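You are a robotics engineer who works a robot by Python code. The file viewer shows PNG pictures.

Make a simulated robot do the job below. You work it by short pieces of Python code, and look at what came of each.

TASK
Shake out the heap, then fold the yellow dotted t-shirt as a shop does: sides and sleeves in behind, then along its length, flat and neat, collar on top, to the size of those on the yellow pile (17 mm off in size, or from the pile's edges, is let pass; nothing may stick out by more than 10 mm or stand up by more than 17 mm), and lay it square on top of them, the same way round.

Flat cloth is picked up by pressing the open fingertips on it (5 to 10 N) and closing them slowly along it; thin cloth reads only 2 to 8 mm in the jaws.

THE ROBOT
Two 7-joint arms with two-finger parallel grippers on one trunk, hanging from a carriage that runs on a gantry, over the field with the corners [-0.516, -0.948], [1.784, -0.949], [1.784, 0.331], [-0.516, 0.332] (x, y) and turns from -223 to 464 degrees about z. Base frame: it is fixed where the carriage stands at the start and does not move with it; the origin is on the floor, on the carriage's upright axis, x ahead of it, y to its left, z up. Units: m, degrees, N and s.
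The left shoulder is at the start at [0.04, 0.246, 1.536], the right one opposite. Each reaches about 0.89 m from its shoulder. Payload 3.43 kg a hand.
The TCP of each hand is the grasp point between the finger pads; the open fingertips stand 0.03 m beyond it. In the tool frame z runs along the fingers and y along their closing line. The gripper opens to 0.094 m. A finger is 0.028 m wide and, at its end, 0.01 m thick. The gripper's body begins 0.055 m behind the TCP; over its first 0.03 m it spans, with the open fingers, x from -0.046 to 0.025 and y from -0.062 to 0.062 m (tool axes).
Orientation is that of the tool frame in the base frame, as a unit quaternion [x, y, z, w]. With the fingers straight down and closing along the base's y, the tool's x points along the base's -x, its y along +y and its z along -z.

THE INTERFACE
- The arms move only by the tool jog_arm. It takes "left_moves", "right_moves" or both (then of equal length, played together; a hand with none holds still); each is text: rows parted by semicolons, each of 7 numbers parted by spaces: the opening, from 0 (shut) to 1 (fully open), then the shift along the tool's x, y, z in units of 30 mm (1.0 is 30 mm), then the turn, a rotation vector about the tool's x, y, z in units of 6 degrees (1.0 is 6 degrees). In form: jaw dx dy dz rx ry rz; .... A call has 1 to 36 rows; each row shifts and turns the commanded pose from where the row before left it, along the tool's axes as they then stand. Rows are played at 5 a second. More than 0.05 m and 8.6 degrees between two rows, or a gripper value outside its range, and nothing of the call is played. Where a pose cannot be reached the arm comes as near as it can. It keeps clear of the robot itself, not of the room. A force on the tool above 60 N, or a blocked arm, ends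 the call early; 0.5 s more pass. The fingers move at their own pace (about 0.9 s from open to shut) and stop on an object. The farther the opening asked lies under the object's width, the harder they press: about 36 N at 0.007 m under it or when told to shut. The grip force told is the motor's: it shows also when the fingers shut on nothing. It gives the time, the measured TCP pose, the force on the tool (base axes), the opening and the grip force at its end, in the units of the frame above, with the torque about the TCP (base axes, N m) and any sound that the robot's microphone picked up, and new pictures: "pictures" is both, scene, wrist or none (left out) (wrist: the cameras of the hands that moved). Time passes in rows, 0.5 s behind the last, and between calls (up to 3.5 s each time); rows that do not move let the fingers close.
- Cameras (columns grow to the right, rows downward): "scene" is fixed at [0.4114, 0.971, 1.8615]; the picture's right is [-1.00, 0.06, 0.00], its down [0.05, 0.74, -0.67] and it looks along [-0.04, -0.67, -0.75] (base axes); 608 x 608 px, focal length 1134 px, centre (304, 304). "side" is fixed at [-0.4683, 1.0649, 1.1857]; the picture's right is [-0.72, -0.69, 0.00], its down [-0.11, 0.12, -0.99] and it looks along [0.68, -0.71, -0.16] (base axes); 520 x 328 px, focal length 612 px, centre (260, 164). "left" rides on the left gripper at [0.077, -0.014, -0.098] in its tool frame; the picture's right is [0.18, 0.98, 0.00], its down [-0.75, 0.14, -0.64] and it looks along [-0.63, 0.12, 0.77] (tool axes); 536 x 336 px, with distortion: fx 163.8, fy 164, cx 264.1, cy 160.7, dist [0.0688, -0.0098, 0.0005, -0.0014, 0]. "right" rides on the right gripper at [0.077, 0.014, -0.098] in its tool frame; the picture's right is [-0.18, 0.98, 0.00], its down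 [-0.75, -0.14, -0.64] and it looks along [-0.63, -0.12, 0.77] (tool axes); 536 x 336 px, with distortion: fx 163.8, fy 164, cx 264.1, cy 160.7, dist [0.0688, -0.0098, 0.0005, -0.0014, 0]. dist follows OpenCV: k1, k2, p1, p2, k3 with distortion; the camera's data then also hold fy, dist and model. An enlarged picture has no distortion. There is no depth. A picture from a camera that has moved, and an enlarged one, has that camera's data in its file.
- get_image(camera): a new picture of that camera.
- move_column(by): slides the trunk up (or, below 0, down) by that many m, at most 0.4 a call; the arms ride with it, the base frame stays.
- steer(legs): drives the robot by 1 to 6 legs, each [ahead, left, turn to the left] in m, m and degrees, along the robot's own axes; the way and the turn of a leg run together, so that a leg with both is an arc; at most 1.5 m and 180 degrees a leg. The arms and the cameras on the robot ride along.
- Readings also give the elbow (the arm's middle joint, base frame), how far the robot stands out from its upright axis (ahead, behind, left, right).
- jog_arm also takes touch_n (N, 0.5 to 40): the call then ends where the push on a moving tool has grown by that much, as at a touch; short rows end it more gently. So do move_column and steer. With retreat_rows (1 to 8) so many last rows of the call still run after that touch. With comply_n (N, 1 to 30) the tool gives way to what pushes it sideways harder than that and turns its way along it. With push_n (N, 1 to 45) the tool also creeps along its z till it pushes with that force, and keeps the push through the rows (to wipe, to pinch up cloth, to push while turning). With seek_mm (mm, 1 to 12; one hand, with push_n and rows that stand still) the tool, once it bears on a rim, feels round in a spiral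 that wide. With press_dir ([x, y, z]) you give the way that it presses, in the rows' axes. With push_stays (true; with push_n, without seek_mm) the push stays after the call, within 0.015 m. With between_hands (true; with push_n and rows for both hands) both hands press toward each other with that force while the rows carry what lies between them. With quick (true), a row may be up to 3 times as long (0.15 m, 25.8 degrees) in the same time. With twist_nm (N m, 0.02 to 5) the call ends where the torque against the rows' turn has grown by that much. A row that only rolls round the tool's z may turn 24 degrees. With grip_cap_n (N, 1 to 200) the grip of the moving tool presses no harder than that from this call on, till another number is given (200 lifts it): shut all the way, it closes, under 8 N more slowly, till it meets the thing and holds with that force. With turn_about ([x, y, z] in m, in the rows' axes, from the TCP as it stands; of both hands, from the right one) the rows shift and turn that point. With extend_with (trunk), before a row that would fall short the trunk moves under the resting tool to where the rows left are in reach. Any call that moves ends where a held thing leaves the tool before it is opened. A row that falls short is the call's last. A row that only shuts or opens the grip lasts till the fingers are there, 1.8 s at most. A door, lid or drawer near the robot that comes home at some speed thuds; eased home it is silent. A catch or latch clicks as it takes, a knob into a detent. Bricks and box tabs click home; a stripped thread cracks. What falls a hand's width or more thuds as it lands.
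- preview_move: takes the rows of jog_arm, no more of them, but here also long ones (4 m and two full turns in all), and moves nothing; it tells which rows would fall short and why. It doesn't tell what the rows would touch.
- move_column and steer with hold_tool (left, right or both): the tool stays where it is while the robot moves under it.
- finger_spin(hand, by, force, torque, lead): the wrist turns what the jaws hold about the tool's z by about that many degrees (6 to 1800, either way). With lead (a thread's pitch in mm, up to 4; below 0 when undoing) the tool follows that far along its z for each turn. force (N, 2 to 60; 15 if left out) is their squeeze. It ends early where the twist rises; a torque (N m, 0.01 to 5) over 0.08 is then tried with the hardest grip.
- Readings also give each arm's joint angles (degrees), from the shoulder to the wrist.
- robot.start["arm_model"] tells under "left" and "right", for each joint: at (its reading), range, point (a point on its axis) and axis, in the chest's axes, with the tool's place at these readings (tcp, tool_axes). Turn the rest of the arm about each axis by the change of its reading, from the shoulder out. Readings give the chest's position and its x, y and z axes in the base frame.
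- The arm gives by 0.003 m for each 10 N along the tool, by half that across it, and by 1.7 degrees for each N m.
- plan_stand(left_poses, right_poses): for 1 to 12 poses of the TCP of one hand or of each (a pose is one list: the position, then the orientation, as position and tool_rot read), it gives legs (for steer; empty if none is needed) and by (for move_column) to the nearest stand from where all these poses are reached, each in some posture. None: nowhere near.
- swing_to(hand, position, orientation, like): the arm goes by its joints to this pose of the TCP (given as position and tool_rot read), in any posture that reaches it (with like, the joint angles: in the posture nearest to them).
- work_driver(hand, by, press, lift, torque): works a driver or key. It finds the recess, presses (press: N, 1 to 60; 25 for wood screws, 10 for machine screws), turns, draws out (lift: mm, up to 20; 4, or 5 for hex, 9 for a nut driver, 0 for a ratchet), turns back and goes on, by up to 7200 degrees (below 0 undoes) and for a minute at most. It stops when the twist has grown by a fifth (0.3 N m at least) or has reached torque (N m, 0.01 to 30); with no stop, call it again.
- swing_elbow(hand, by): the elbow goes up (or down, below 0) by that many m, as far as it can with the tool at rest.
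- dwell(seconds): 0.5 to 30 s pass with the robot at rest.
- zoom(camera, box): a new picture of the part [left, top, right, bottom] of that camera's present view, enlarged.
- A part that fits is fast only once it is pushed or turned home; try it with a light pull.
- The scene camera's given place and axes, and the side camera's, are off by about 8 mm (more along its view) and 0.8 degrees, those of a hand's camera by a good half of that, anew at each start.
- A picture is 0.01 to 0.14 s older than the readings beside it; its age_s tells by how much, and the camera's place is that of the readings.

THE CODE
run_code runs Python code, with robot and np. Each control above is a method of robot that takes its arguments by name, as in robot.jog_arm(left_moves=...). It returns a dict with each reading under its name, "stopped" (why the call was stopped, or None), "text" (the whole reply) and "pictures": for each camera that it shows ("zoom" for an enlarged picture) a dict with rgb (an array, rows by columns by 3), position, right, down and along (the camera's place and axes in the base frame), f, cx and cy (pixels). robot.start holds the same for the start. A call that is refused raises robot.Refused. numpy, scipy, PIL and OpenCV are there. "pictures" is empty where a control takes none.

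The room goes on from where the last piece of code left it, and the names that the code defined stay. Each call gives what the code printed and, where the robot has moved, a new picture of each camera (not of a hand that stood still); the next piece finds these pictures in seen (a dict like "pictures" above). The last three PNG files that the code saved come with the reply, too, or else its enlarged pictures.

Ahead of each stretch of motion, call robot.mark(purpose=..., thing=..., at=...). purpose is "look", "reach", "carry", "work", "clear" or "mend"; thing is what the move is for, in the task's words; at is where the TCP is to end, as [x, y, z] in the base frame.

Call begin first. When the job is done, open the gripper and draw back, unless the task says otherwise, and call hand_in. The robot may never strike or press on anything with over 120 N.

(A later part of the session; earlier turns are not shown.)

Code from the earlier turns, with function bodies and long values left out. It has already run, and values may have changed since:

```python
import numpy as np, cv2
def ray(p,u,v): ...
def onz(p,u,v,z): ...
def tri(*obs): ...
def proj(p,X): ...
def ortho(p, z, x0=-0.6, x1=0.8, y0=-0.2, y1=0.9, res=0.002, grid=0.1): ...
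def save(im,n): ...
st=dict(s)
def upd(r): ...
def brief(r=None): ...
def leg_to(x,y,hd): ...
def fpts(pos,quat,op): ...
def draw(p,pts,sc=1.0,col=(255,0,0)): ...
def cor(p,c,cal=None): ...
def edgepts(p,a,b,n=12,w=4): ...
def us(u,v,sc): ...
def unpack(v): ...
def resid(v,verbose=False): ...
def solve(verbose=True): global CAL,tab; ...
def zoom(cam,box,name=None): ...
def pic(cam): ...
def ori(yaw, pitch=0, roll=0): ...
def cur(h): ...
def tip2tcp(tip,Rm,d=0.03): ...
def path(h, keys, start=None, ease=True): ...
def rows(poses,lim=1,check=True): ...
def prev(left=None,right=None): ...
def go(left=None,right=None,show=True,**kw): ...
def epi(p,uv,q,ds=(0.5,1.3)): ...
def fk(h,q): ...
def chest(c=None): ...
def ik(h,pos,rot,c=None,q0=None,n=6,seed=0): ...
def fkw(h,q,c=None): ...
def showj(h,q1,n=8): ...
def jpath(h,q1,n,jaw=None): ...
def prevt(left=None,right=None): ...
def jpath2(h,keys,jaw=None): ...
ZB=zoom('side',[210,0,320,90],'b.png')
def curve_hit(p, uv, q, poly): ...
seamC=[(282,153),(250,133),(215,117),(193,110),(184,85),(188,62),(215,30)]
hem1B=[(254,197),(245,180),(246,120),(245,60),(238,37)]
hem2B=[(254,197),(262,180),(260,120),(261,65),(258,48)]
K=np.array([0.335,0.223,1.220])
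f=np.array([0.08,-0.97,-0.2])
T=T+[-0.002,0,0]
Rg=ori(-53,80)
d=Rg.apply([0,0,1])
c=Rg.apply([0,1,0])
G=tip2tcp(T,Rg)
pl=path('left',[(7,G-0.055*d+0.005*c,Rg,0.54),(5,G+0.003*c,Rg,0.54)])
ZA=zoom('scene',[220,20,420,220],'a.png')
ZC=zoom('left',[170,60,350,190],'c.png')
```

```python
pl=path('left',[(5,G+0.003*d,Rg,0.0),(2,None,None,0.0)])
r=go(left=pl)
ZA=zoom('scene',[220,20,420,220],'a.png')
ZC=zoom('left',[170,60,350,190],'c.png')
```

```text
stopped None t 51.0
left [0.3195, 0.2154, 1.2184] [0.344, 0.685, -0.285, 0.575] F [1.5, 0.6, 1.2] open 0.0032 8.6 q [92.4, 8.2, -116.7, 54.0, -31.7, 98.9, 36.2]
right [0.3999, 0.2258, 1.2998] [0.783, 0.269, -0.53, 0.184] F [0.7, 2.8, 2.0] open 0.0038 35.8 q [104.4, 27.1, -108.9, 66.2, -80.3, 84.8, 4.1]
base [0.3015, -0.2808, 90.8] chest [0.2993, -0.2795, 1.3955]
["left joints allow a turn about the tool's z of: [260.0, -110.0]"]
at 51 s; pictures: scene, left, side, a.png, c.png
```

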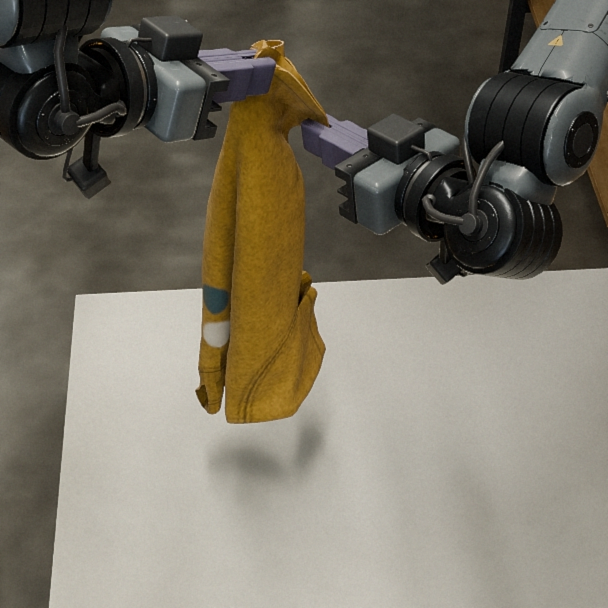

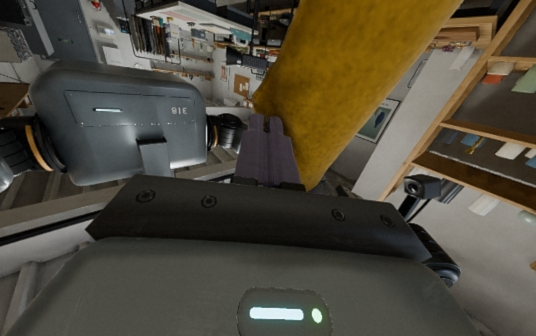

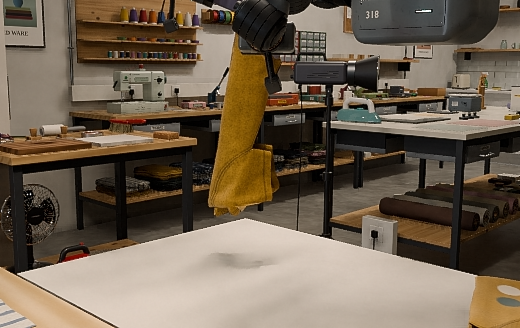

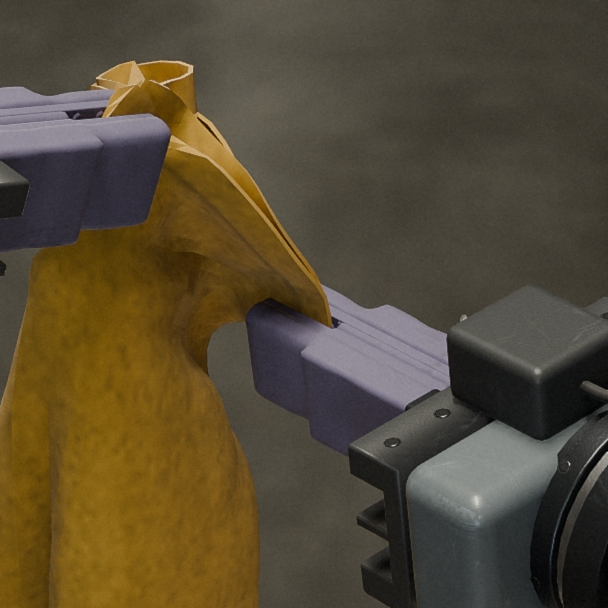

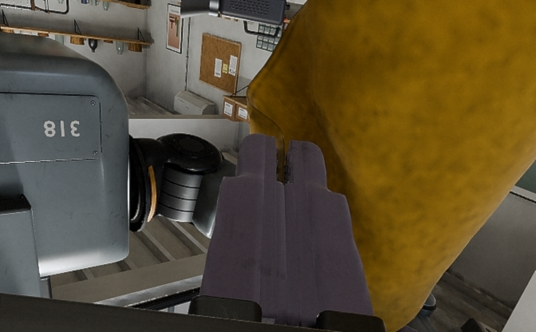

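```python
pL,RL=cur('left');pR,RR=cur('right');dR=RR.apply([0,0,1]);u=np.array([0,0,1.])
pl=path('left',[(5,pL+0.08*u,None,0),(4,pL+0.13*u,None,0),(5,[0.29,0.23,1.38],ori(-35,72),0),(11,[0.25,0.25,1.38],ori(0,60),0)])
pr=path('right',[(5,pR+0.08*u,None,0),(4,pR+0.11*u,None,0.6),(5,pR+0.08*u-0.08*dR,ori(208,70),0.7),(11,[0.50,0.24,1.14],ori(175,85),0.7)])
t=prevt(pl,pr);print(t);rows(pl);rows(pr)
if t.startswith('every'):
    robot.mark(purpose='work',thing='shake out the t-shirt: hang it from the hem corner in the left hand',at=[0.25,0.25,1.38])
    r=go(pl,pr)
```

```text
every row is in reach
stopped None t 56.5
left [0.2498, 0.2514, 1.3801] [-0.002, 0.866, -0.001, 0.499] F [2.8, 0.2, 0.3] open 0.0032 7.7 q [95.4, 43.0, -75.4, 95.5, -51.2, 35.9, 74.1]
right [0.5006, 0.2401, 1.1399] [0.737, -0.032, -0.675, -0.032] F [1.2, 2.0, 0.2] open 0.0655 0.0 q [42.0, 58.6, -55.1, 88.4, -34.4, 52.3, 41.9]
base [0.3015, -0.2808, 90.8] chest [0.2994, -0.2794, 1.3952]
["left joints allow a turn about the tool's z of: [280.0, -110.0]", "right joints allow a turn about the tool's z of: [150.0, -260.0]"]
at 57 s; pictures: scene, right, left, side
```

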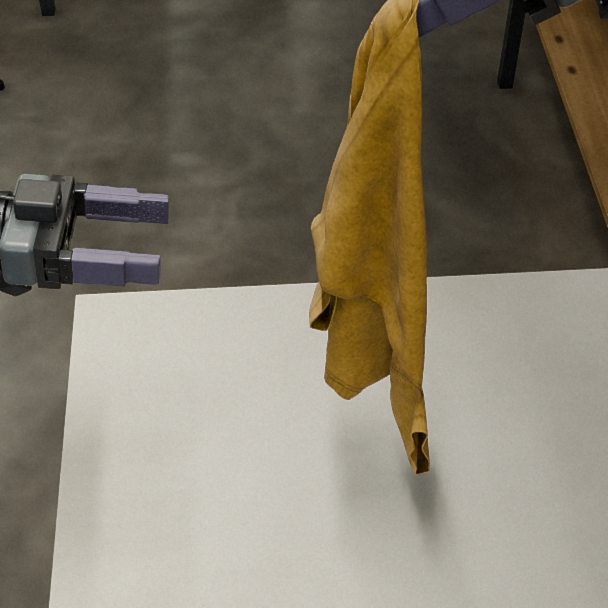

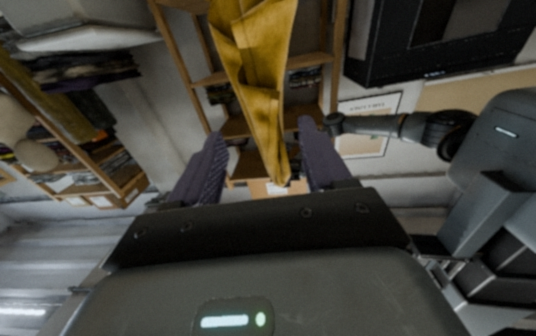

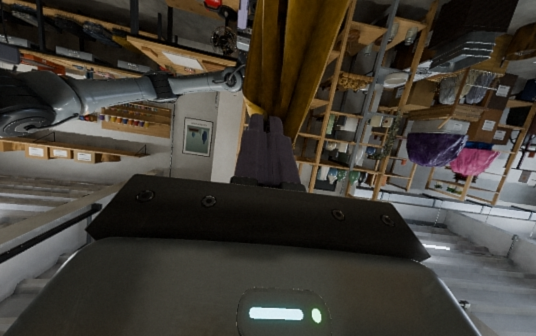

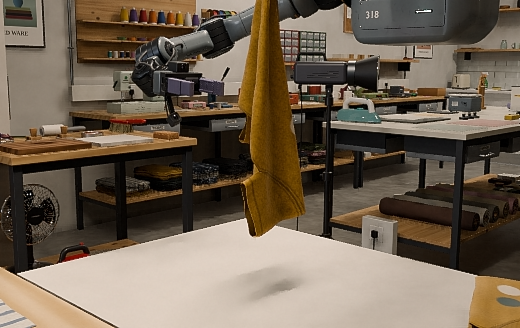

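```python
ZA=zoom('scene',[260,150,460,350],'a.png')
ZB=zoom('side',[180,20,340,180],'b.png')
ZC=zoom('right',[170,0,340,140],'c.png')
print(r['text'])
```

```text
t: 56.5
left_position: [0.2498, 0.2514, 1.3801]
left_tool_rot: [-0.002, 0.866, -0.001, 0.499]
left_contact_force: [2.8, 0.2, 0.3]
left_ft_torque: [-0.11, 0.36, 0.07]
left_opening: 0.0032
left_finger_force: 7.7
left_joint angles: [95.4, 43.0, -75.4, 95.5, -51.2, 35.9, 74.1]
left_elbow: [-0.16, 0.021, 1.429]
right_position: [0.5006, 0.2401, 1.1399]
right_tool_rot: [0.737, -0.032, -0.675, -0.032]
right_contact_force: [1.2, 2.0, 0.2]
right_ft_torque: [-0.12, -0.06, 0.39]
right_opening: 0.0655
right_finger_force: 0.0
right_joint angles: [42.0, 58.6, -55.1, 88.4, -34.4, 52.3, 41.9]
right_elbow: [0.819, -0.087, 1.26]
left joints allow a turn about the tool's z of: [280.0, -110.0]
right joints allow a turn about the tool's z of: [150.0, -260.0]
trunk travel left (down, up): [-0.549, 0.232]
robot x, y, heading: [0.3015, -0.2808, 90.8]
stands out: [0.58, 0.09, 0.53, 0.6]
chest position: [0.2994, -0.2794, 1.3952]
chest axes: [[-0.0117, 0.9999, 0.0001], [-0.9999, -0.0117, 0.0], [0.0, -0.0001, 1.0]]
at 59 s; pictures: a.png, b.png, c.png
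```

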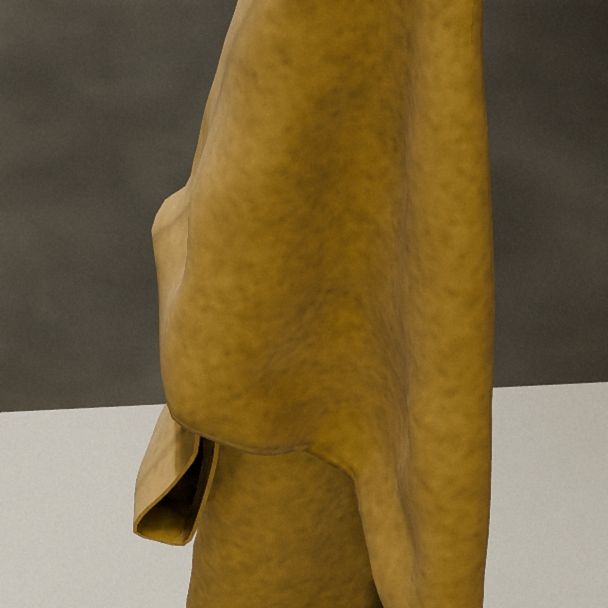

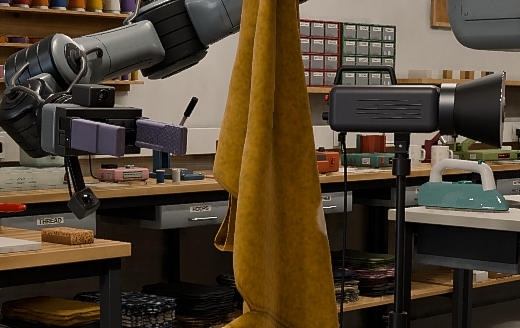

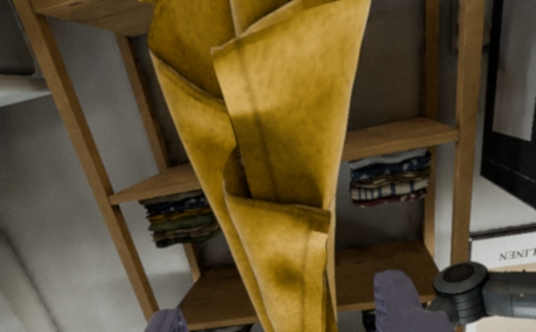

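```python
ZA=zoom('scene',[280,170,400,350]);ZB=zoom('side',[215,60,305,160])
for q,n,sc in((ZA,'a.png',1.3),(ZB,'b.png',2)):
    im=cv2.resize(q['rgb'],None,fx=sc,fy=sc,interpolation=cv2.INTER_CUBIC)
    for uv,col in(((211,50),(255,0,0)),((300,0),(0,255,0)),((226,195),(0,0,255)),((330,212),(255,0,255)),((150,40),(0,255,255))):
        pts=np.array(epi(ZC,uv,q,(0.2,0.42)))*sc;cv2.polylines(im,[pts.round().astype(np.int32)],False,col,1)
    save(im,n)
ZD=zoom('right',[200,0,300,63],'c.png')
```

```text
at 59 s; pictures: a.png, b.png, c.png
```

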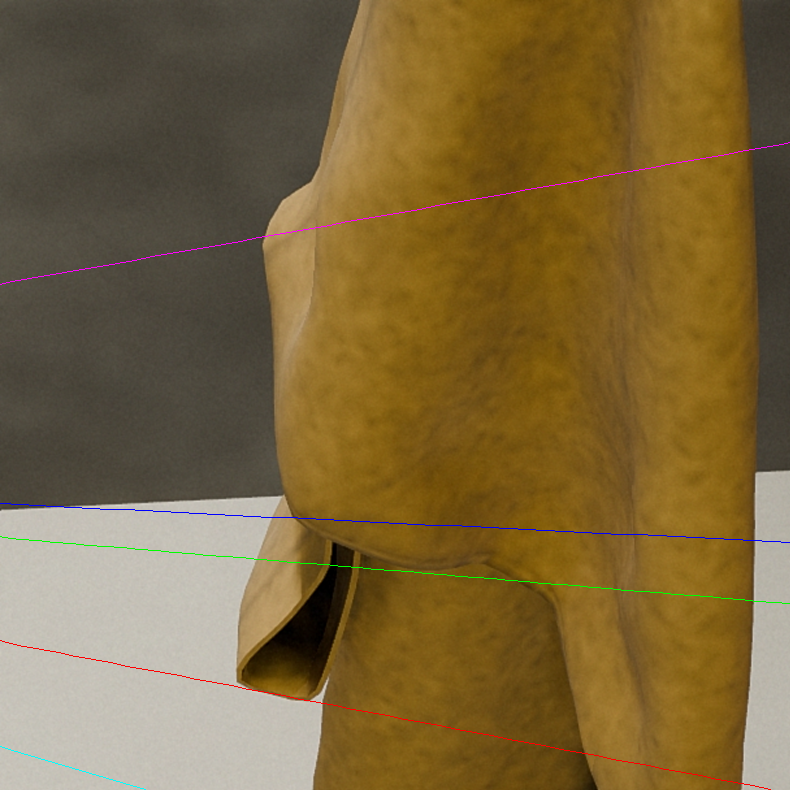

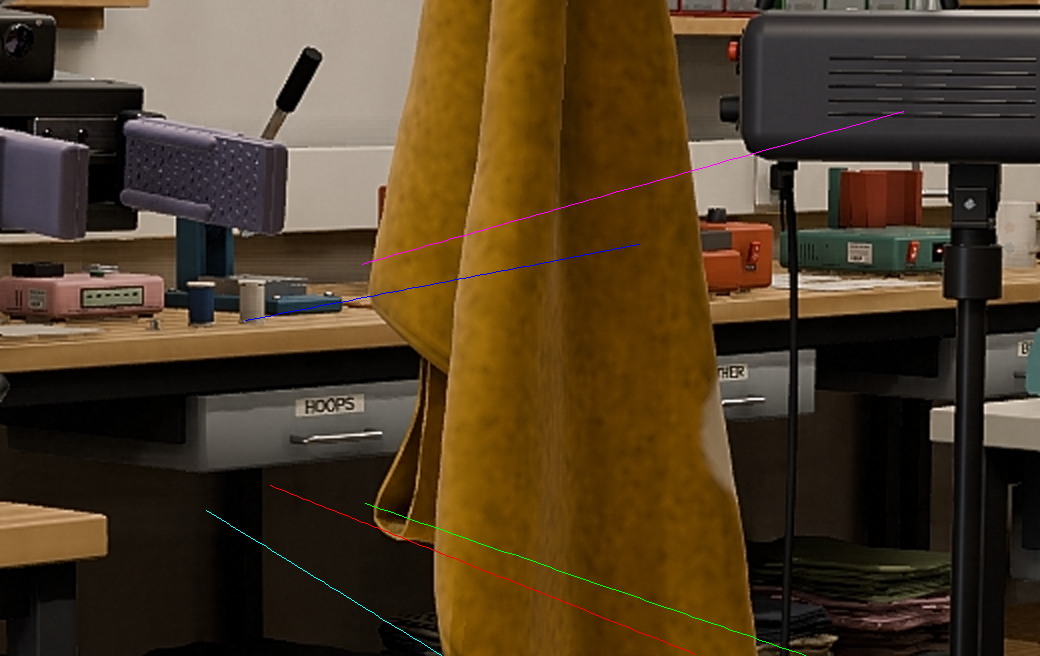

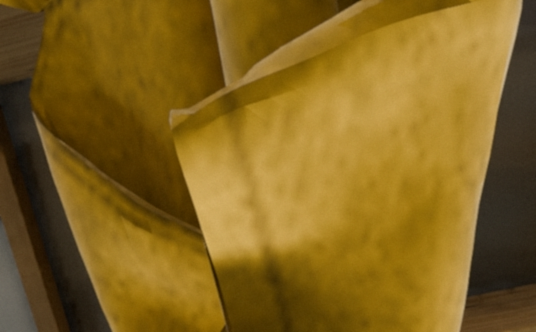

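```python
print('outer pt',tri((ZA,*us(238,680,1.3)),(ZB,*us(375,520,2)),(ZD,171,126)))
print('inner pt',tri((ZA,*us(312,698,1.3)),(ZB,*us(403,539,2)),(ZD,171,112)))
h1=[us(*p,2) for p in((375,520),(400,470),(418,420),(422,360))];h2=[us(*p,2) for p in((405,535),(415,470),(427,410),(429,362))]
for uv in((290,625),(325,575),(333,542)): print('hem outer',curve_hit(ZA,us(*uv,1.3),ZB,h1))
for uv in((335,655),(352,595),(358,552)): print('hem inner',curve_hit(ZA,us(*uv,1.3),ZB,h2))
for uv in((242,600),(262,545),(282,500)): print('seam',curve_hit(ZA,us(*uv,1.3),ZD,[(171,126),(260,100),(380,40),(470,0)]))
print('upper fold',tri((ZA,*us(263,240,1.3)),(ZC,330,212)),'other',tri((ZA,*us(297,518,1.3)),(ZC,226,195),(ZB,*us(370,297,2))))
```

```text
outer pt (array([0.34861032, 0.27491495, 1.04803596]), [0.0002, 0.0001, 0.0003])
inner pt (array([0.3334205 , 0.27799388, 1.04423877]), [0.0006, 0.0005, 0.0004])
hem outer (array([0.3377, 0.2748, 1.065 ]), 0.0)
hem outer (array([0.3307, 0.2753, 1.0806]), 0.1)
hem outer (array([0.3293, 0.2758, 1.0911]), 0.1)
hem inner (array([0.3286, 0.2797, 1.0603]), 0.1)
hem inner (array([0.3253, 0.2785, 1.0776]), 0.3)
hem inner (array([0.3243, 0.2777, 1.0898]), 0.2)
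seam (array([0.3459, 0.2506, 1.0463]), 0.3)
seam (array([0.3401, 0.2315, 1.0424]), 0.7)
seam (array([0.3345, 0.2158, 1.0395]), 0.9)
upper fold (array([0.34038541, 0.22757779, 1.1315214 ]), [0.0003, 0.0003]) other (array([0.3377375 , 0.28812858, 1.11258241]), [0.0003, 0.0003, 0.0005])
at 59 s; pictures: none, as the robot has not moved
```

```python
RLn=ori(-45,60);RRn=ori(210,82)
pl=path('left',[(10,tip2tcp([0.28,0.225,1.365],RLn),RLn,0)])
pr=path('right',[(10,[0.46,0.255,1.075],RRn,0.5)])
t=prevt(pl,pr);print(t);rows(pl);rows(pr)
if t.startswith('every'):
    robot.mark(purpose='reach',thing='the second hem corner of the hanging t-shirt',at=[0.36,0.20,1.06])
    r=go(pl,pr)
```

```text
every row is in reach
stopped None t 61.3
left [0.262, 0.2428, 1.3803] [0.332, 0.801, -0.191, 0.46] F [-0.3, 1.3, -0.7] open 0.0032 8.2 q [118.2, 13.6, -121.7, 61.0, -49.7, 96.2, 31.2]
right [0.46, 0.2545, 1.0756] [0.728, 0.196, -0.635, 0.17] F [0.5, 3.5, 2.7] open 0.0473 0.0 q [77.8, 25.1, -119.7, 43.9, -37.1, 98.5, 19.1]
base [0.3014, -0.2808, 90.8] chest [0.2994, -0.2796, 1.3952]
["left joints allow a turn about the tool's z of: [280.0, -100.0]", "right joints allow a turn about the tool's z of: [110.0, -240.0]"]
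at 61 s; pictures: scene, right, left, side
```

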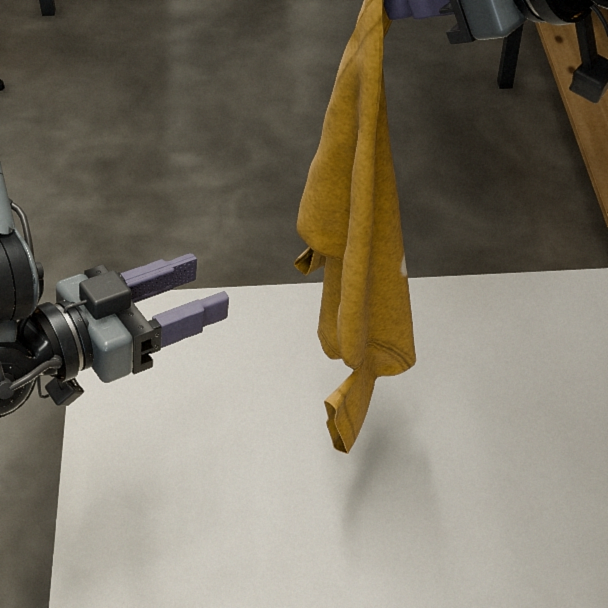

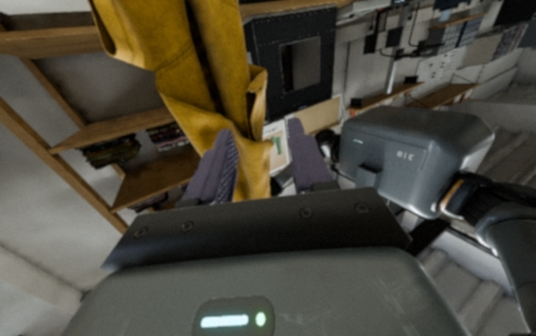

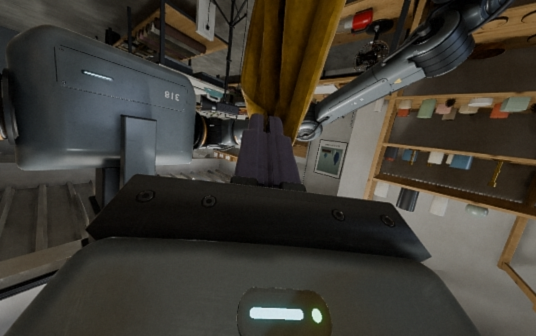

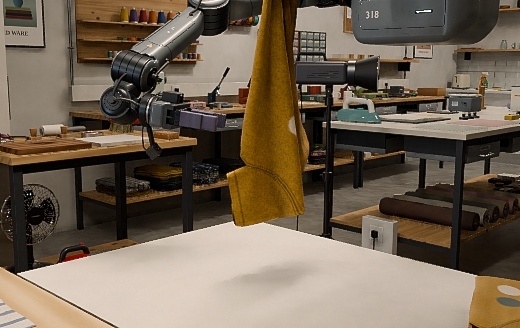

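```python
ZA=zoom('scene',[260,200,365,305],'a.png')
ZC=zoom('right',[190,40,320,150],'c.png')
```

```text
at 62 s; pictures: a.png, c.png
```

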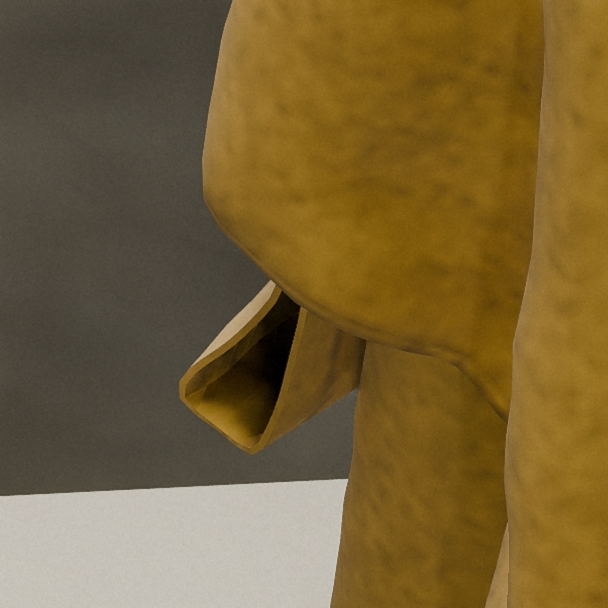

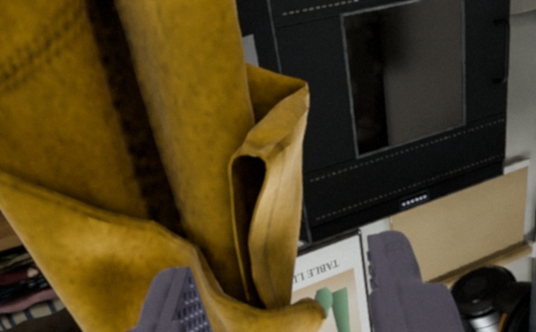

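```python
print('outer',tri((ZA,180,390),(ZC,266,156)),'inner',tri((ZA,254,453),(ZC,233,153)))
for uv in((230,345),(275,288)): print('hem outer',curve_hit(ZA,uv,ZC,[(266,160),(256,210),(251,250),(256,290)]))
for uv in((285,380),(303,312)): print('hem inner',curve_hit(ZA,uv,ZC,[(230,160),(233,220),(240,260),(248,300)]))
for uv in((310,415),(355,388)): print('seam inner',curve_hit(ZA,uv,ZC,[(233,153),(250,135),(275,105),(305,85)]))
print('fold above',tri((ZA,207,200),(ZC,215,300)))
```

```text
outer (array([0.35560668, 0.20129242, 1.04815393]), [0.0006, 0.0006]) inner (array([0.34441057, 0.21176937, 1.04453483]), [0.0005, 0.0005])
hem outer (array([0.3478, 0.205 , 1.0631]), 0.2)
hem outer (array([0.3408, 0.2094, 1.0804]), 0.2)
hem inner (array([0.3394, 0.215 , 1.0646]), 0.3)
hem inner (array([0.3368, 0.2167, 1.082 ]), 0.2)
seam inner (array([0.3343, 0.2044, 1.0447]), 0.2)
seam inner (array([0.3262, 0.1983, 1.0443]), 0.2)
fold above (array([0.34856011, 0.23023772, 1.10954027]), [0.0098, 0.0098])
at 62 s; pictures: none, as the robot has not moved
```

```python
K=np.array([0.346,0.2085,1.060]);T=K+0.026*np.array([-0.8,-0.6,0]);Rg=ori(212,85);d=Rg.apply([0,0,1]);c=np.array([-0.53,0.848,0]);G=tip2tcp(T,Rg)
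pr=path('right',[(4,G-0.05*d-0.005*c,Rg,0.4),(5,G-0.004*c,Rg,0.4)])
t=prevt(right=pr);print(t)
if t.startswith('every'):
    robot.mark(purpose='reach',thing='the second hem corner of the hanging t-shirt',at=[float(v) for v in G])
    r=go(right=pr)
    ZA=zoom('scene',[240,190,380,330],'a.png')
    ZC=zoom('right',[190,70,340,190],'c.png')
```

```text
every row is in reach
stopped None t 64.6
left [0.2621, 0.2428, 1.3803] [0.332, 0.801, -0.191, 0.461] F [0.3, 0.6, -0.6] open 0.0032 7.9 q [118.1, 13.6, -121.5, 61.1, -49.8, 96.0, 31.2]
right [0.3522, 0.2049, 1.0626] [0.712, 0.202, -0.646, 0.186] F [1.6, 5.4, 2.3] open 0.0374 0.0 q [71.3, 24.5, -103.7, 57.4, -44.3, 80.9, 18.9]
base [0.3015, -0.2808, 90.8] chest [0.2994, -0.2795, 1.3952]
["right joints allow a turn about the tool's z of: [130.0, -300.0]"]
at 65 s; pictures: scene, right, side, a.png, c.png
```

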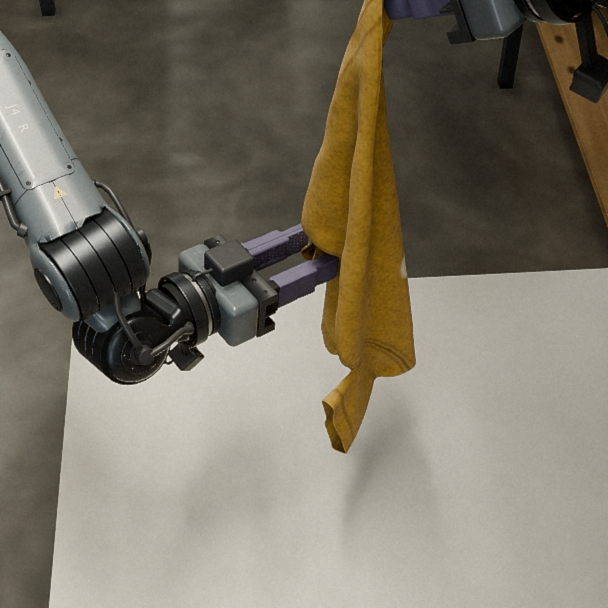

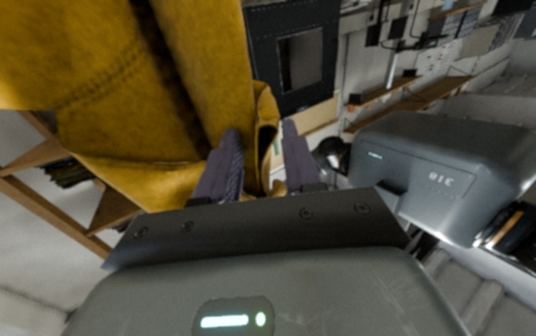

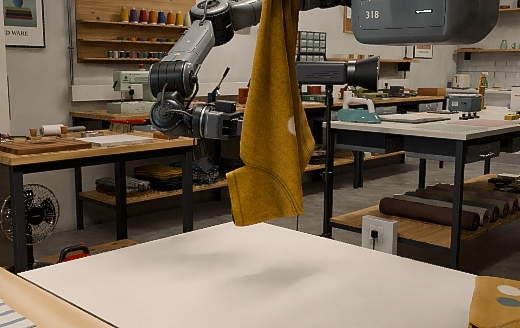

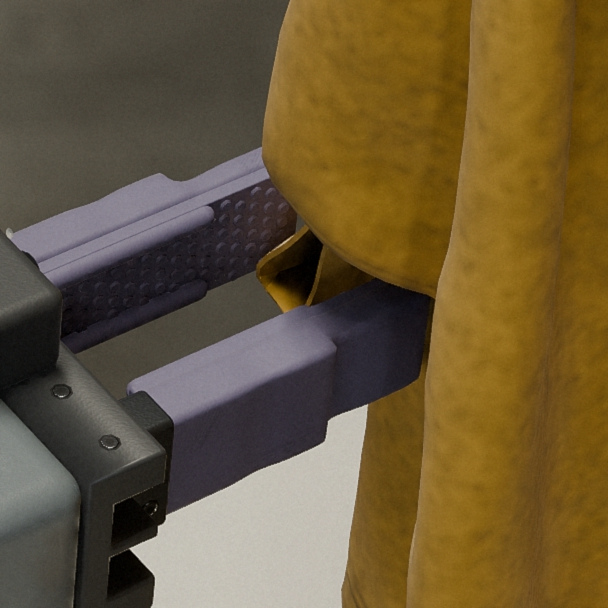

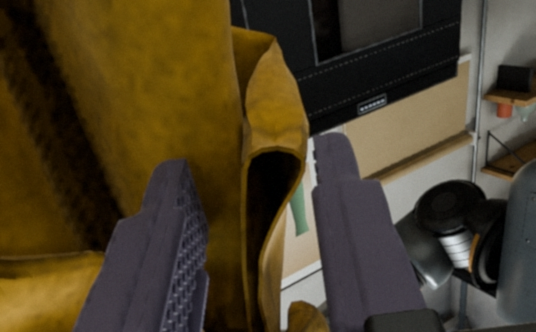

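```python
X,e=tri((ZA,258,274),(ZC,304,154));p,Rm=cur('right');loc=Rm.inv().apply(X-p);print(np.round(loc,4),e)
adv=float(np.clip(loc[2]-0.006,0,0.006))
pr=path('right',[(4,p+Rm.apply([0.002,0,adv]),None,0.0),(3,None,None,0.0)])
r=go(right=pr)
ZC=zoom('right',[190,70,340,190],'c.png')
```

```text
[0.0139 0.0169 0.0192] [0.0004, 0.0004]
stopped None t 67.9
left [0.2621, 0.2428, 1.3802] [0.332, 0.801, -0.191, 0.461] F [-0.3, 0.9, -0.7] open 0.0032 7.9 q [118.1, 13.6, -121.5, 61.1, -49.8, 96.0, 31.2]
right [0.347, 0.2025, 1.06] [0.709, 0.203, -0.649, 0.185] F [2.4, 2.9, 0.7] open 0.0028 34.2 q [70.6, 24.2, -103.1, 57.4, -44.0, 80.4, 18.8]
base [0.3015, -0.2808, 90.8] chest [0.2994, -0.2795, 1.3952]
["right joints allow a turn about the tool's z of: [140.0, -300.0]"]
at 68 s; pictures: scene, right, side, c.png
```

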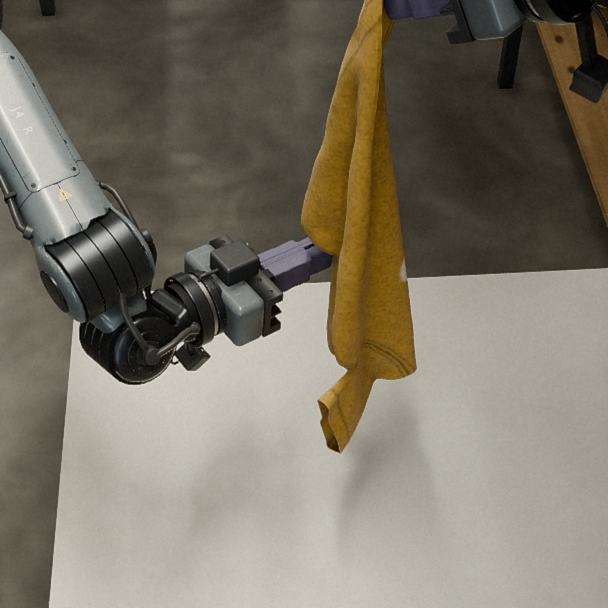

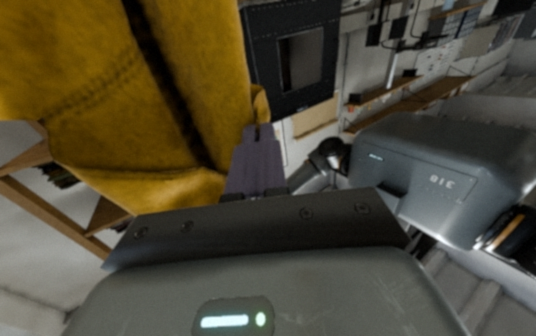

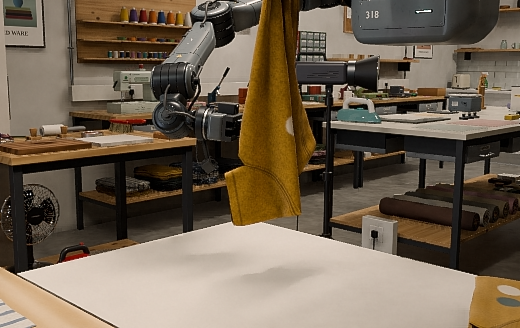

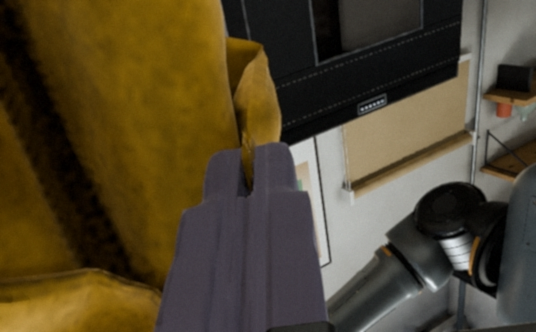

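```python
def tipof(h):
    p,Rm=cur(h);return p+Rm.apply([0,0,0.03])
def tk(n,tip,Rm,j=None): return (n,tip2tcp(tip,Rm),Rm,j)
print(tipof('left'),tipof('right'),np.linalg.norm(tipof('left')-tipof('right')))
pl=path('left',[tk(7,[0.21,0.22,1.35],ori(-20,56),0),tk(8,[0.17,0.21,1.32],ori(0,50),0)])
pr=path('right',[tk(7,[0.43,0.20,1.17],ori(195,72),0),tk(8,[0.475,0.21,1.32],ori(180,50),0)])
print(np.round([np.linalg.norm(a[0]+a[1].apply([0,0,.03])-b[0]-b[1].apply([0,0,.03])) for a,b in zip(pl,pr)],3))
t=prevt(pl,pr);print(t)
if t.startswith('every'):
    robot.mark(purpose='work',thing='shake out the t-shirt: spread it between both hands',at=[0.498,0.21,1.339])
    r=go(pl,pr)
```

```text
[0.28043578 0.22445259 1.36512777] [0.32162749 0.18671448 1.05734426] 0.31281242250349894
[0.313 0.305 0.296 0.289 0.285 0.284 0.285 0.285 0.283 0.282 0.282 0.284
 0.288 0.294 0.3   0.305]
every row is in reach
stopped None t 71.4
left [0.1468, 0.2103, 1.3396] [0.001, 0.907, -0.001, 0.422] F [0.8, 0.9, 1.1] open 0.0032 8.1 q [101.8, 56.8, -83.7, 104.3, -58.7, 39.7, 66.5]
right [0.4978, 0.2104, 1.3398] [0.907, 0.002, -0.421, 0.002] F [-0.8, 2.9, -1.7] open 0.0028 34.2 q [93.1, 61.3, -70.6, 101.8, -71.2, 40.3, 57.3]
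base [0.3015, -0.2808, 90.8] chest [0.2994, -0.2794, 1.3958]
["left joints allow a turn about the tool's z of: [250.0, -110.0]", "right joints allow a turn about the tool's z of: [110.0, -240.0]"]
at 71 s; pictures: scene, right, left, side
```

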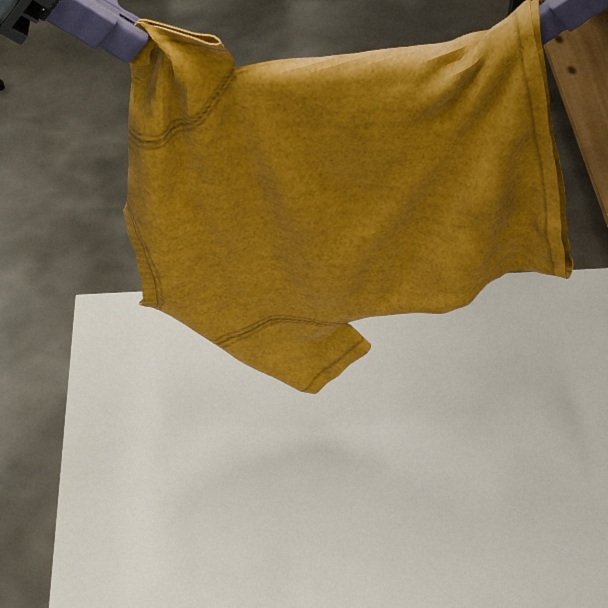

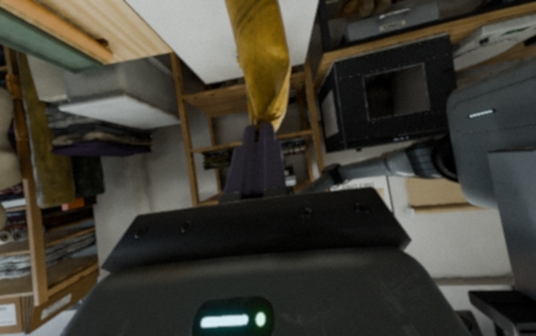

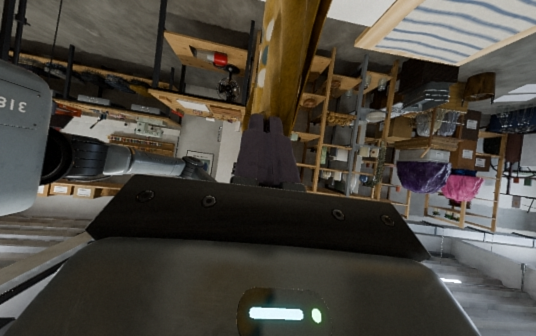

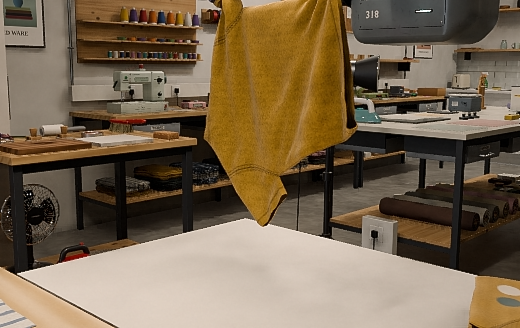

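```python
SC=pic('scene');SD=pic('side')
def orthoY(p,y,x0,x1,z0,z1,res=0.001):
    xs=np.arange(x0,x1,res);zs=np.arange(z1,z0,-res);X,Z=np.meshgrid(xs,zs);uv=proj(p,np.stack([X,np.full_like(X,y),Z],-1)).astype(np.float32)
    im=cv2.remap(np.ascontiguousarray(p['rgb']),uv[...,0],uv[...,1],cv2.INTER_CUBIC)
    for gx in np.arange(np.ceil(x0*20)/20,x1,0.05):
        c=int(round((gx-x0)/res));cv2.line(im,(c,0),(c,im.shape[0]),(0,160,200),1);cv2.putText(im,f'{gx:.2f}',(c+2,12),0,0.38,(255,0,0),1)
    for gz in np.arange(np.ceil(z0*20)/20,z1,0.05):
        r_=int(round((z1-gz)/res));cv2.line(im,(0,r_),(im.shape[1],r_),(0,160,200),1);cv2.putText(im,f'{gz:.2f}',(2,r_-2),0,0.38,(255,0,0),1)
    return im
save(orthoY(SC,0.21,0.0,0.65,0.82,1.42),'a.png');save(orthoY(SD,0.21,0.0,0.65,0.82,1.42),'b.png')
ZB=zoom('side',[170,0,400,240],'c.png')
print('far hem corner',tri((SC,570,277),(SD,357,127)),'far sleeve tip',tri((SC,314,393),(SD,263,227)),'far sleeve low',tri((SC,370,346),(SD,287,190)),'collar',tri((SC,141,303),(SD,204,137)))
```

```text
far hem corner (array([0.09803702, 0.25867437, 1.08453248]), [0.0057, 0.0057]) far sleeve tip (array([0.33329128, 0.22067128, 0.8717965 ]), [0.0002, 0.0002]) far sleeve low (array([0.2749928 , 0.22179288, 0.95236011]), [0.0034, 0.0034]) collar (array([0.50144798, 0.22564714, 1.03544005]), [0.0001, 0.0001])
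at 75 s; pictures: a.png, b.png, c.png
```

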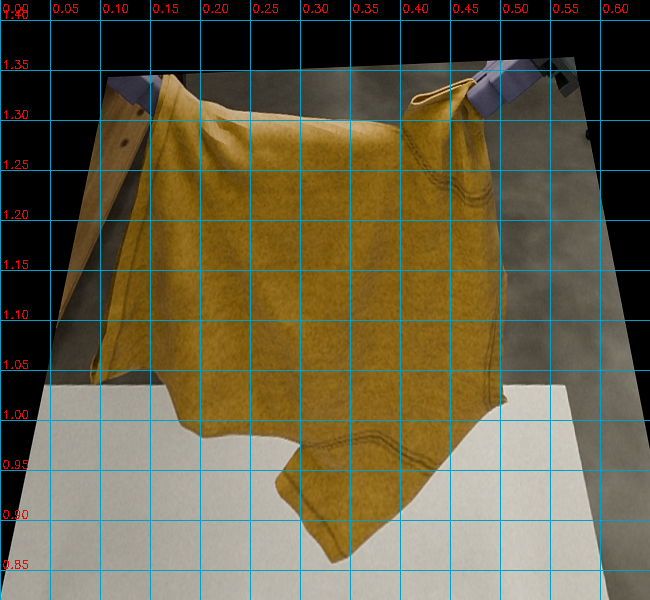

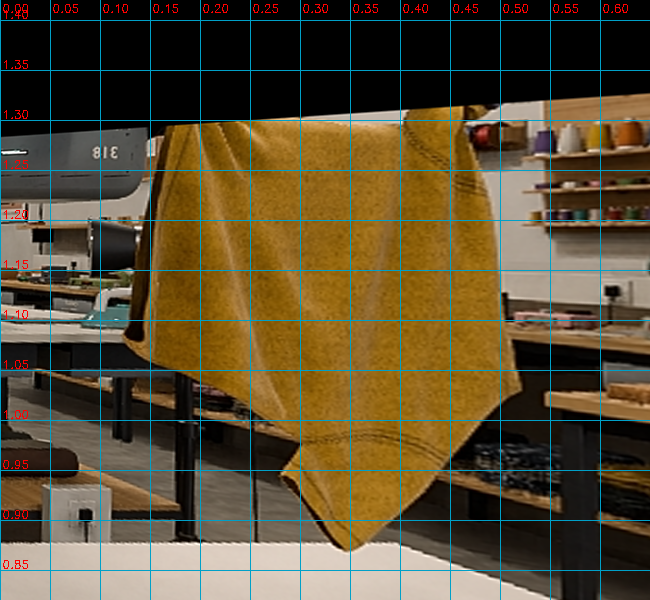

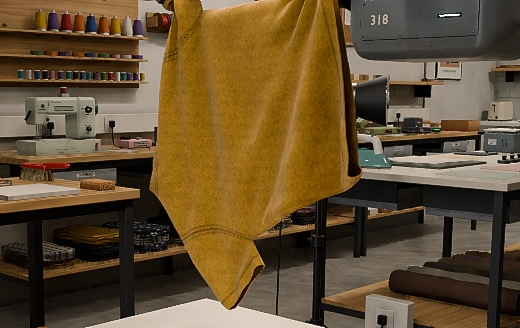

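```python
def track(h,poses,c=None,q0=None,every=3):
    q=np.array(q0 if q0 is not None else st[h+'_joint angles'],float)
    for i,(p,Rm,_) in enumerate(poses):
        o=ik(h,p,Rm,c,q0=q,n=1);q=o['q']
        if i%every==0 or i==len(poses)-1: print(' ',h[0],i,o['q'].astype(int).tolist(),o['ep'],o['er'],o['margin'],o['elbow'])
    return q
c1=[0.3,-0.28,1.57,90.8];c2=[0.3,-0.13,1.57,90.8]
pl=path('left',[tk(14,[0.14,0.33,1.24],ori(90,0,-60),0)]);pr=path('right',[tk(14,[0.44,0.33,1.33],ori(165,15,-5),0)])
ql=track('left',pl,c1,every=7);qr=track('right',pr,c1,every=7)
sh=np.array([0,0.15,0])
pl2=path('left',[tk(6,[0.14,0.45,1.10],ori(90,0,-55),0),tk(12,[0.14,0.12,0.81],ori(90,0,-35),0)],start=(pl[-1][0]+sh,pl[-1][1]))
pr2=path('right',[tk(6,[0.44,0.45,1.19],ori(160,10,-10),0),tk(12,[0.44,0.03,0.81],ori(143,0,-35),0)],start=(pr[-1][0]+sh,pr[-1][1]))
_=track('left',pl2,c2,ql,6);_=track('right',pr2,c2,qr,6)
```

```text
l 0 [81, 57, -87, 103, -49, 28, 53] 0.0 0.0 34.7 [-0.22 -0.04  1.54]
  l 7 [78, 48, -89, 82, -49, 40, 86] 0.0 0.0 34.8 [-0.18 -0.    1.52]
  l 14 [74, 37, -87, 56, -53, 50, 117] 0.0 0.0 30.7 [-0.13  0.03  1.49]
  r 0 [83, 64, -88, 103, -51, 33, 49] 0.0 0.0 33.1 [ 0.83 -0.06  1.55]
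  r 7 [98, 50, -100, 97, -57, 21, 62] 0.0 0.0 27.4 [0.78 0.01 1.6 ]
  r 14 [109, 30, -113, 84, -62, 18, 73] 0.0 0.0 21.7 [0.69 0.06 1.66]
  l 0 [74, 37, -87, 56, -53, 50, 117] 0.0 0.0 30.7 [-0.13  0.18  1.49]
  l 6 [63, 29, -89, 43, -51, 46, 106] 0.0 0.0 33.4 [-0.09  0.18  1.43]
  l 12 [35, 36, -72, 61, -45, 18, 97] 0.0 0.0 38.7 [-0.13  0.08  1.34]
  l 18 [7, 33, -56, 63, -37, 0, 79] 0.0 0.0 47.0 [-0.11 -0.04  1.28]
  r 0 [109, 30, -113, 84, -62, 18, 73] 0.0 0.0 21.7 [0.69 0.21 1.66]
  r 6 [90, 31, -108, 88, -61, -7, 79] 0.0 0.0 23.0 [0.69 0.22 1.56]
  r 12 [37, 34, -86, 100, -51, -68, 71] 0.0 0.0 33.1 [0.71 0.1  1.33]
  r 18 [1, 12, -102, 60, 60, -63, -1] 0.0 0.0 24.0 [ 0.59 -0.09  1.23]
at 75 s; pictures: none, as the robot has not moved
```

```python
robot.mark(purpose='work',thing='shake out the t-shirt: square it up between the hands',at=[0.44,0.30,1.36])
r=upd(robot.move_column(by=0.17,hold_tool='both'));brief(r)
pl=path('left',[tk(15,[0.14,0.27,1.245],ori(90,0,-60),0)]);pr=path('right',[tk(15,[0.438,0.27,1.33],ori(165,15,-5),0)])
print(prevt(pl,pr))
```

```text
stopped None t 78.1
left [0.1472, 0.21, 1.3387] [0.002, 0.907, -0.002, 0.422] F [1.9, 1.2, -0.2] open 0.0032 8.1 q [85.9, 57.5, -92.5, 104.3, -45.8, 29.6, 55.4]
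right [0.4972, 0.2108, 1.3386] [0.907, 0.001, -0.42, 0.002] F [-0.7, 1.1, -0.5] open 0.0028 34.2 q [76.1, 63.0, -78.6, 102.4, -56.1, 31.1, 47.3]
base [0.3015, -0.2808, 90.8] chest [0.2994, -0.2795, 1.5651]
every row is in reach
at 78 s; pictures: scene, side
```

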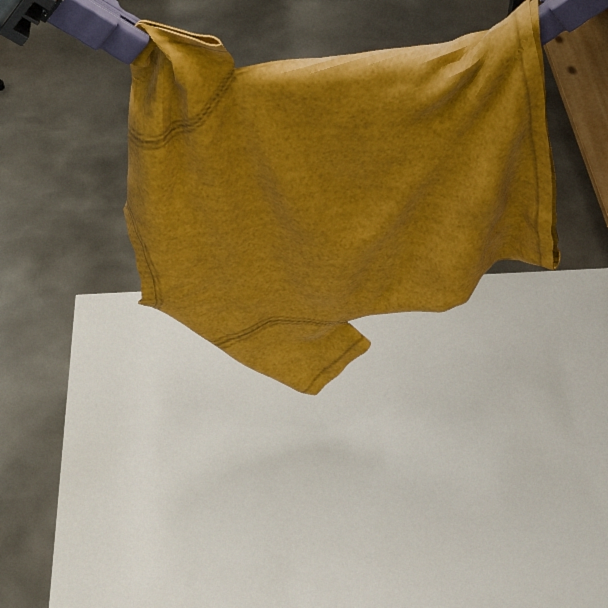

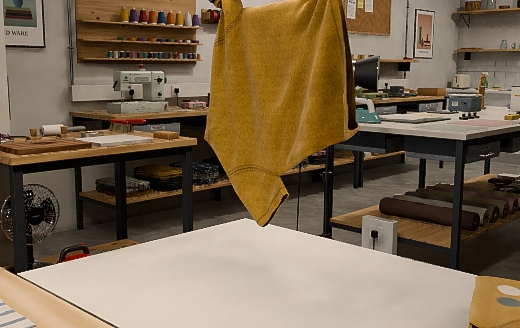

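```python
r=go(pl,pr)
SC=pic('scene');SD=pic('side')
save(orthoY(SC,0.27,0.0,0.65,0.82,1.42),'a.png');save(orthoY(SD,0.27,0.0,0.65,0.82,1.42),'b.png')
```

```text
stopped None t 82.3
left [0.1145, 0.2697, 1.26] [0.612, -0.611, 0.355, -0.355] F [2.8, 1.6, 0.4] open 0.0028 8.4 q [67.8, 49.4, -80.7, 78.8, -48.8, 40.8, 125.0]
right [0.4451, 0.2662, 1.3599] [0.981, -0.138, -0.124, -0.059] F [-0.2, 0.8, 1.1] open 0.0028 34.1 q [101.2, 38.4, -96.7, 97.5, -73.3, 7.6, 77.6]
base [0.3015, -0.2808, 90.8] chest [0.2993, -0.2795, 1.5649]
["left joints allow a turn about the tool's z of: [340.0, -60.0]", "right joints allow a turn about the tool's z of: [90.0, -260.0]"]
at 83 s; pictures: scene, right, left, side, a.png, b.png
```

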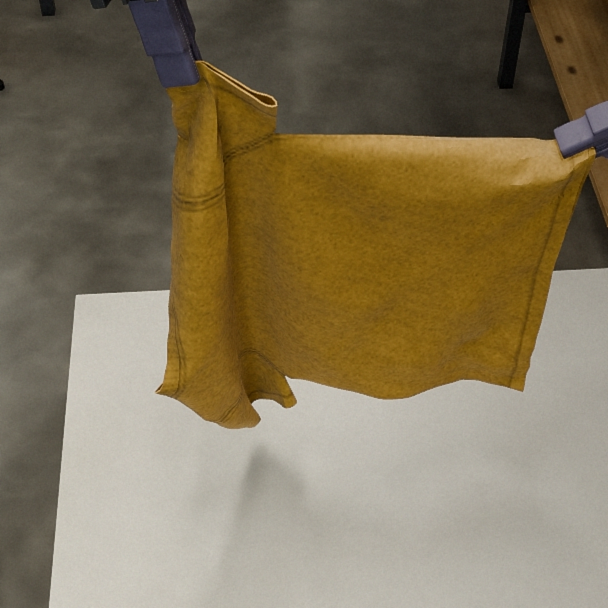

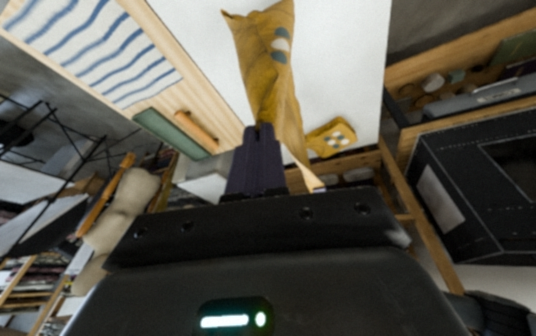

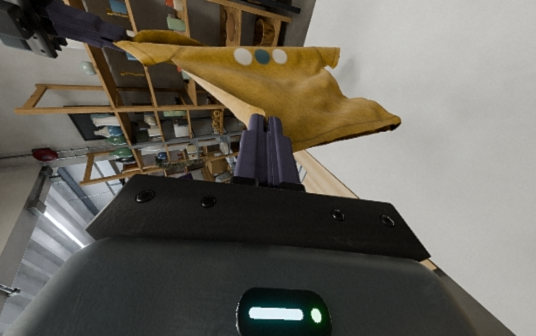

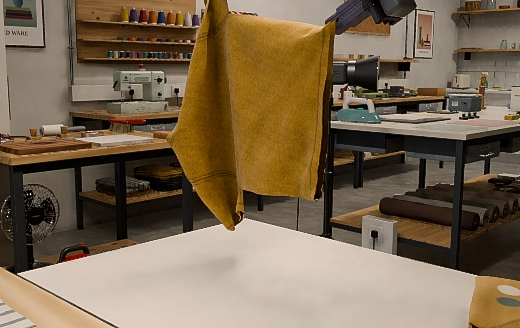

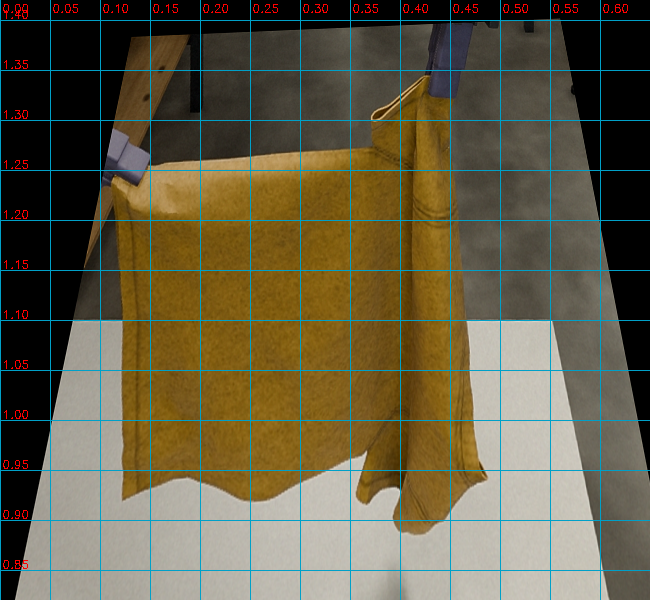

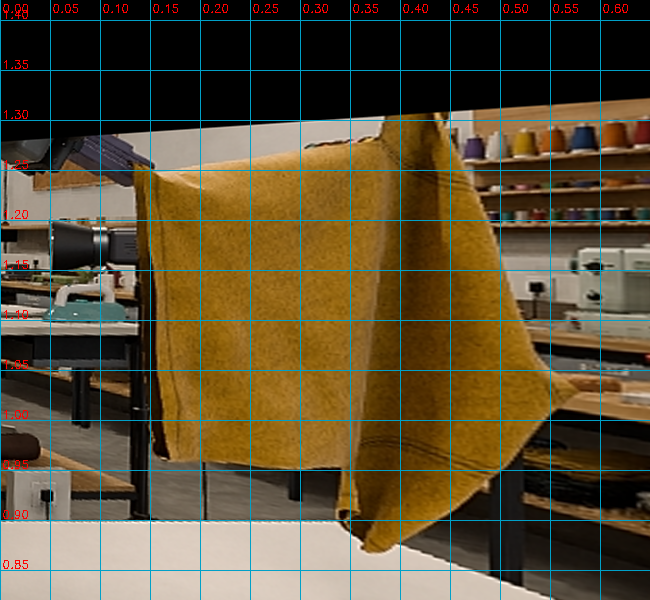

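```python
RLh=ori(79,0,-58);RRh=ori(160,12,-5)
A=np.array([0.225,0.36,1.295]);B=A+np.array([0.306*np.cos(np.radians(11)),-0.306*np.sin(np.radians(11)),0.025])
pl=path('left',[tk(7,A,RLh,0)]);pr=path('right',[tk(7,B,RRh,0)])
dv=np.array([-0.008,-0.04,0.09])
for q_ in (pl,pr):
    b=q_[-1];t_=(b[0]+dv,b[1],0.0);q_+= [t_,t_,b,b,t_,t_,b,b]
t=prevt(pl,pr);print(t)
if t.startswith('every'):
    robot.mark(purpose='work',thing='shake out the t-shirt with both hands',at=[float(v) for v in pr[-1][0]])
    r=go(pl,pr,quick=True)
```

```text
every row is in reach
stopped None t 87.4
left [0.1994, 0.3653, 1.3108] [-0.557, 0.674, -0.374, 0.308] F [1.4, 0.4, 1.4] open 0.0028 8.1 q [87.8, 19.6, -109.4, 43.5, -41.8, 66.8, 128.3]
right [0.5302, 0.2967, 1.3488] [0.978, -0.175, -0.098, -0.063] F [1.1, -0.3, 1.3] open 0.0028 34.2 q [110.2, 41.7, -113.6, 91.9, -66.0, 13.7, 72.7]
base [0.3014, -0.2808, 90.8] chest [0.2994, -0.2796, 1.5661]
["left joints allow a turn about the tool's z of: [360.0, -70.0]", "right joints allow a turn about the tool's z of: [100.0, -250.0]"]
at 87 s; pictures: scene, right, left, side
```

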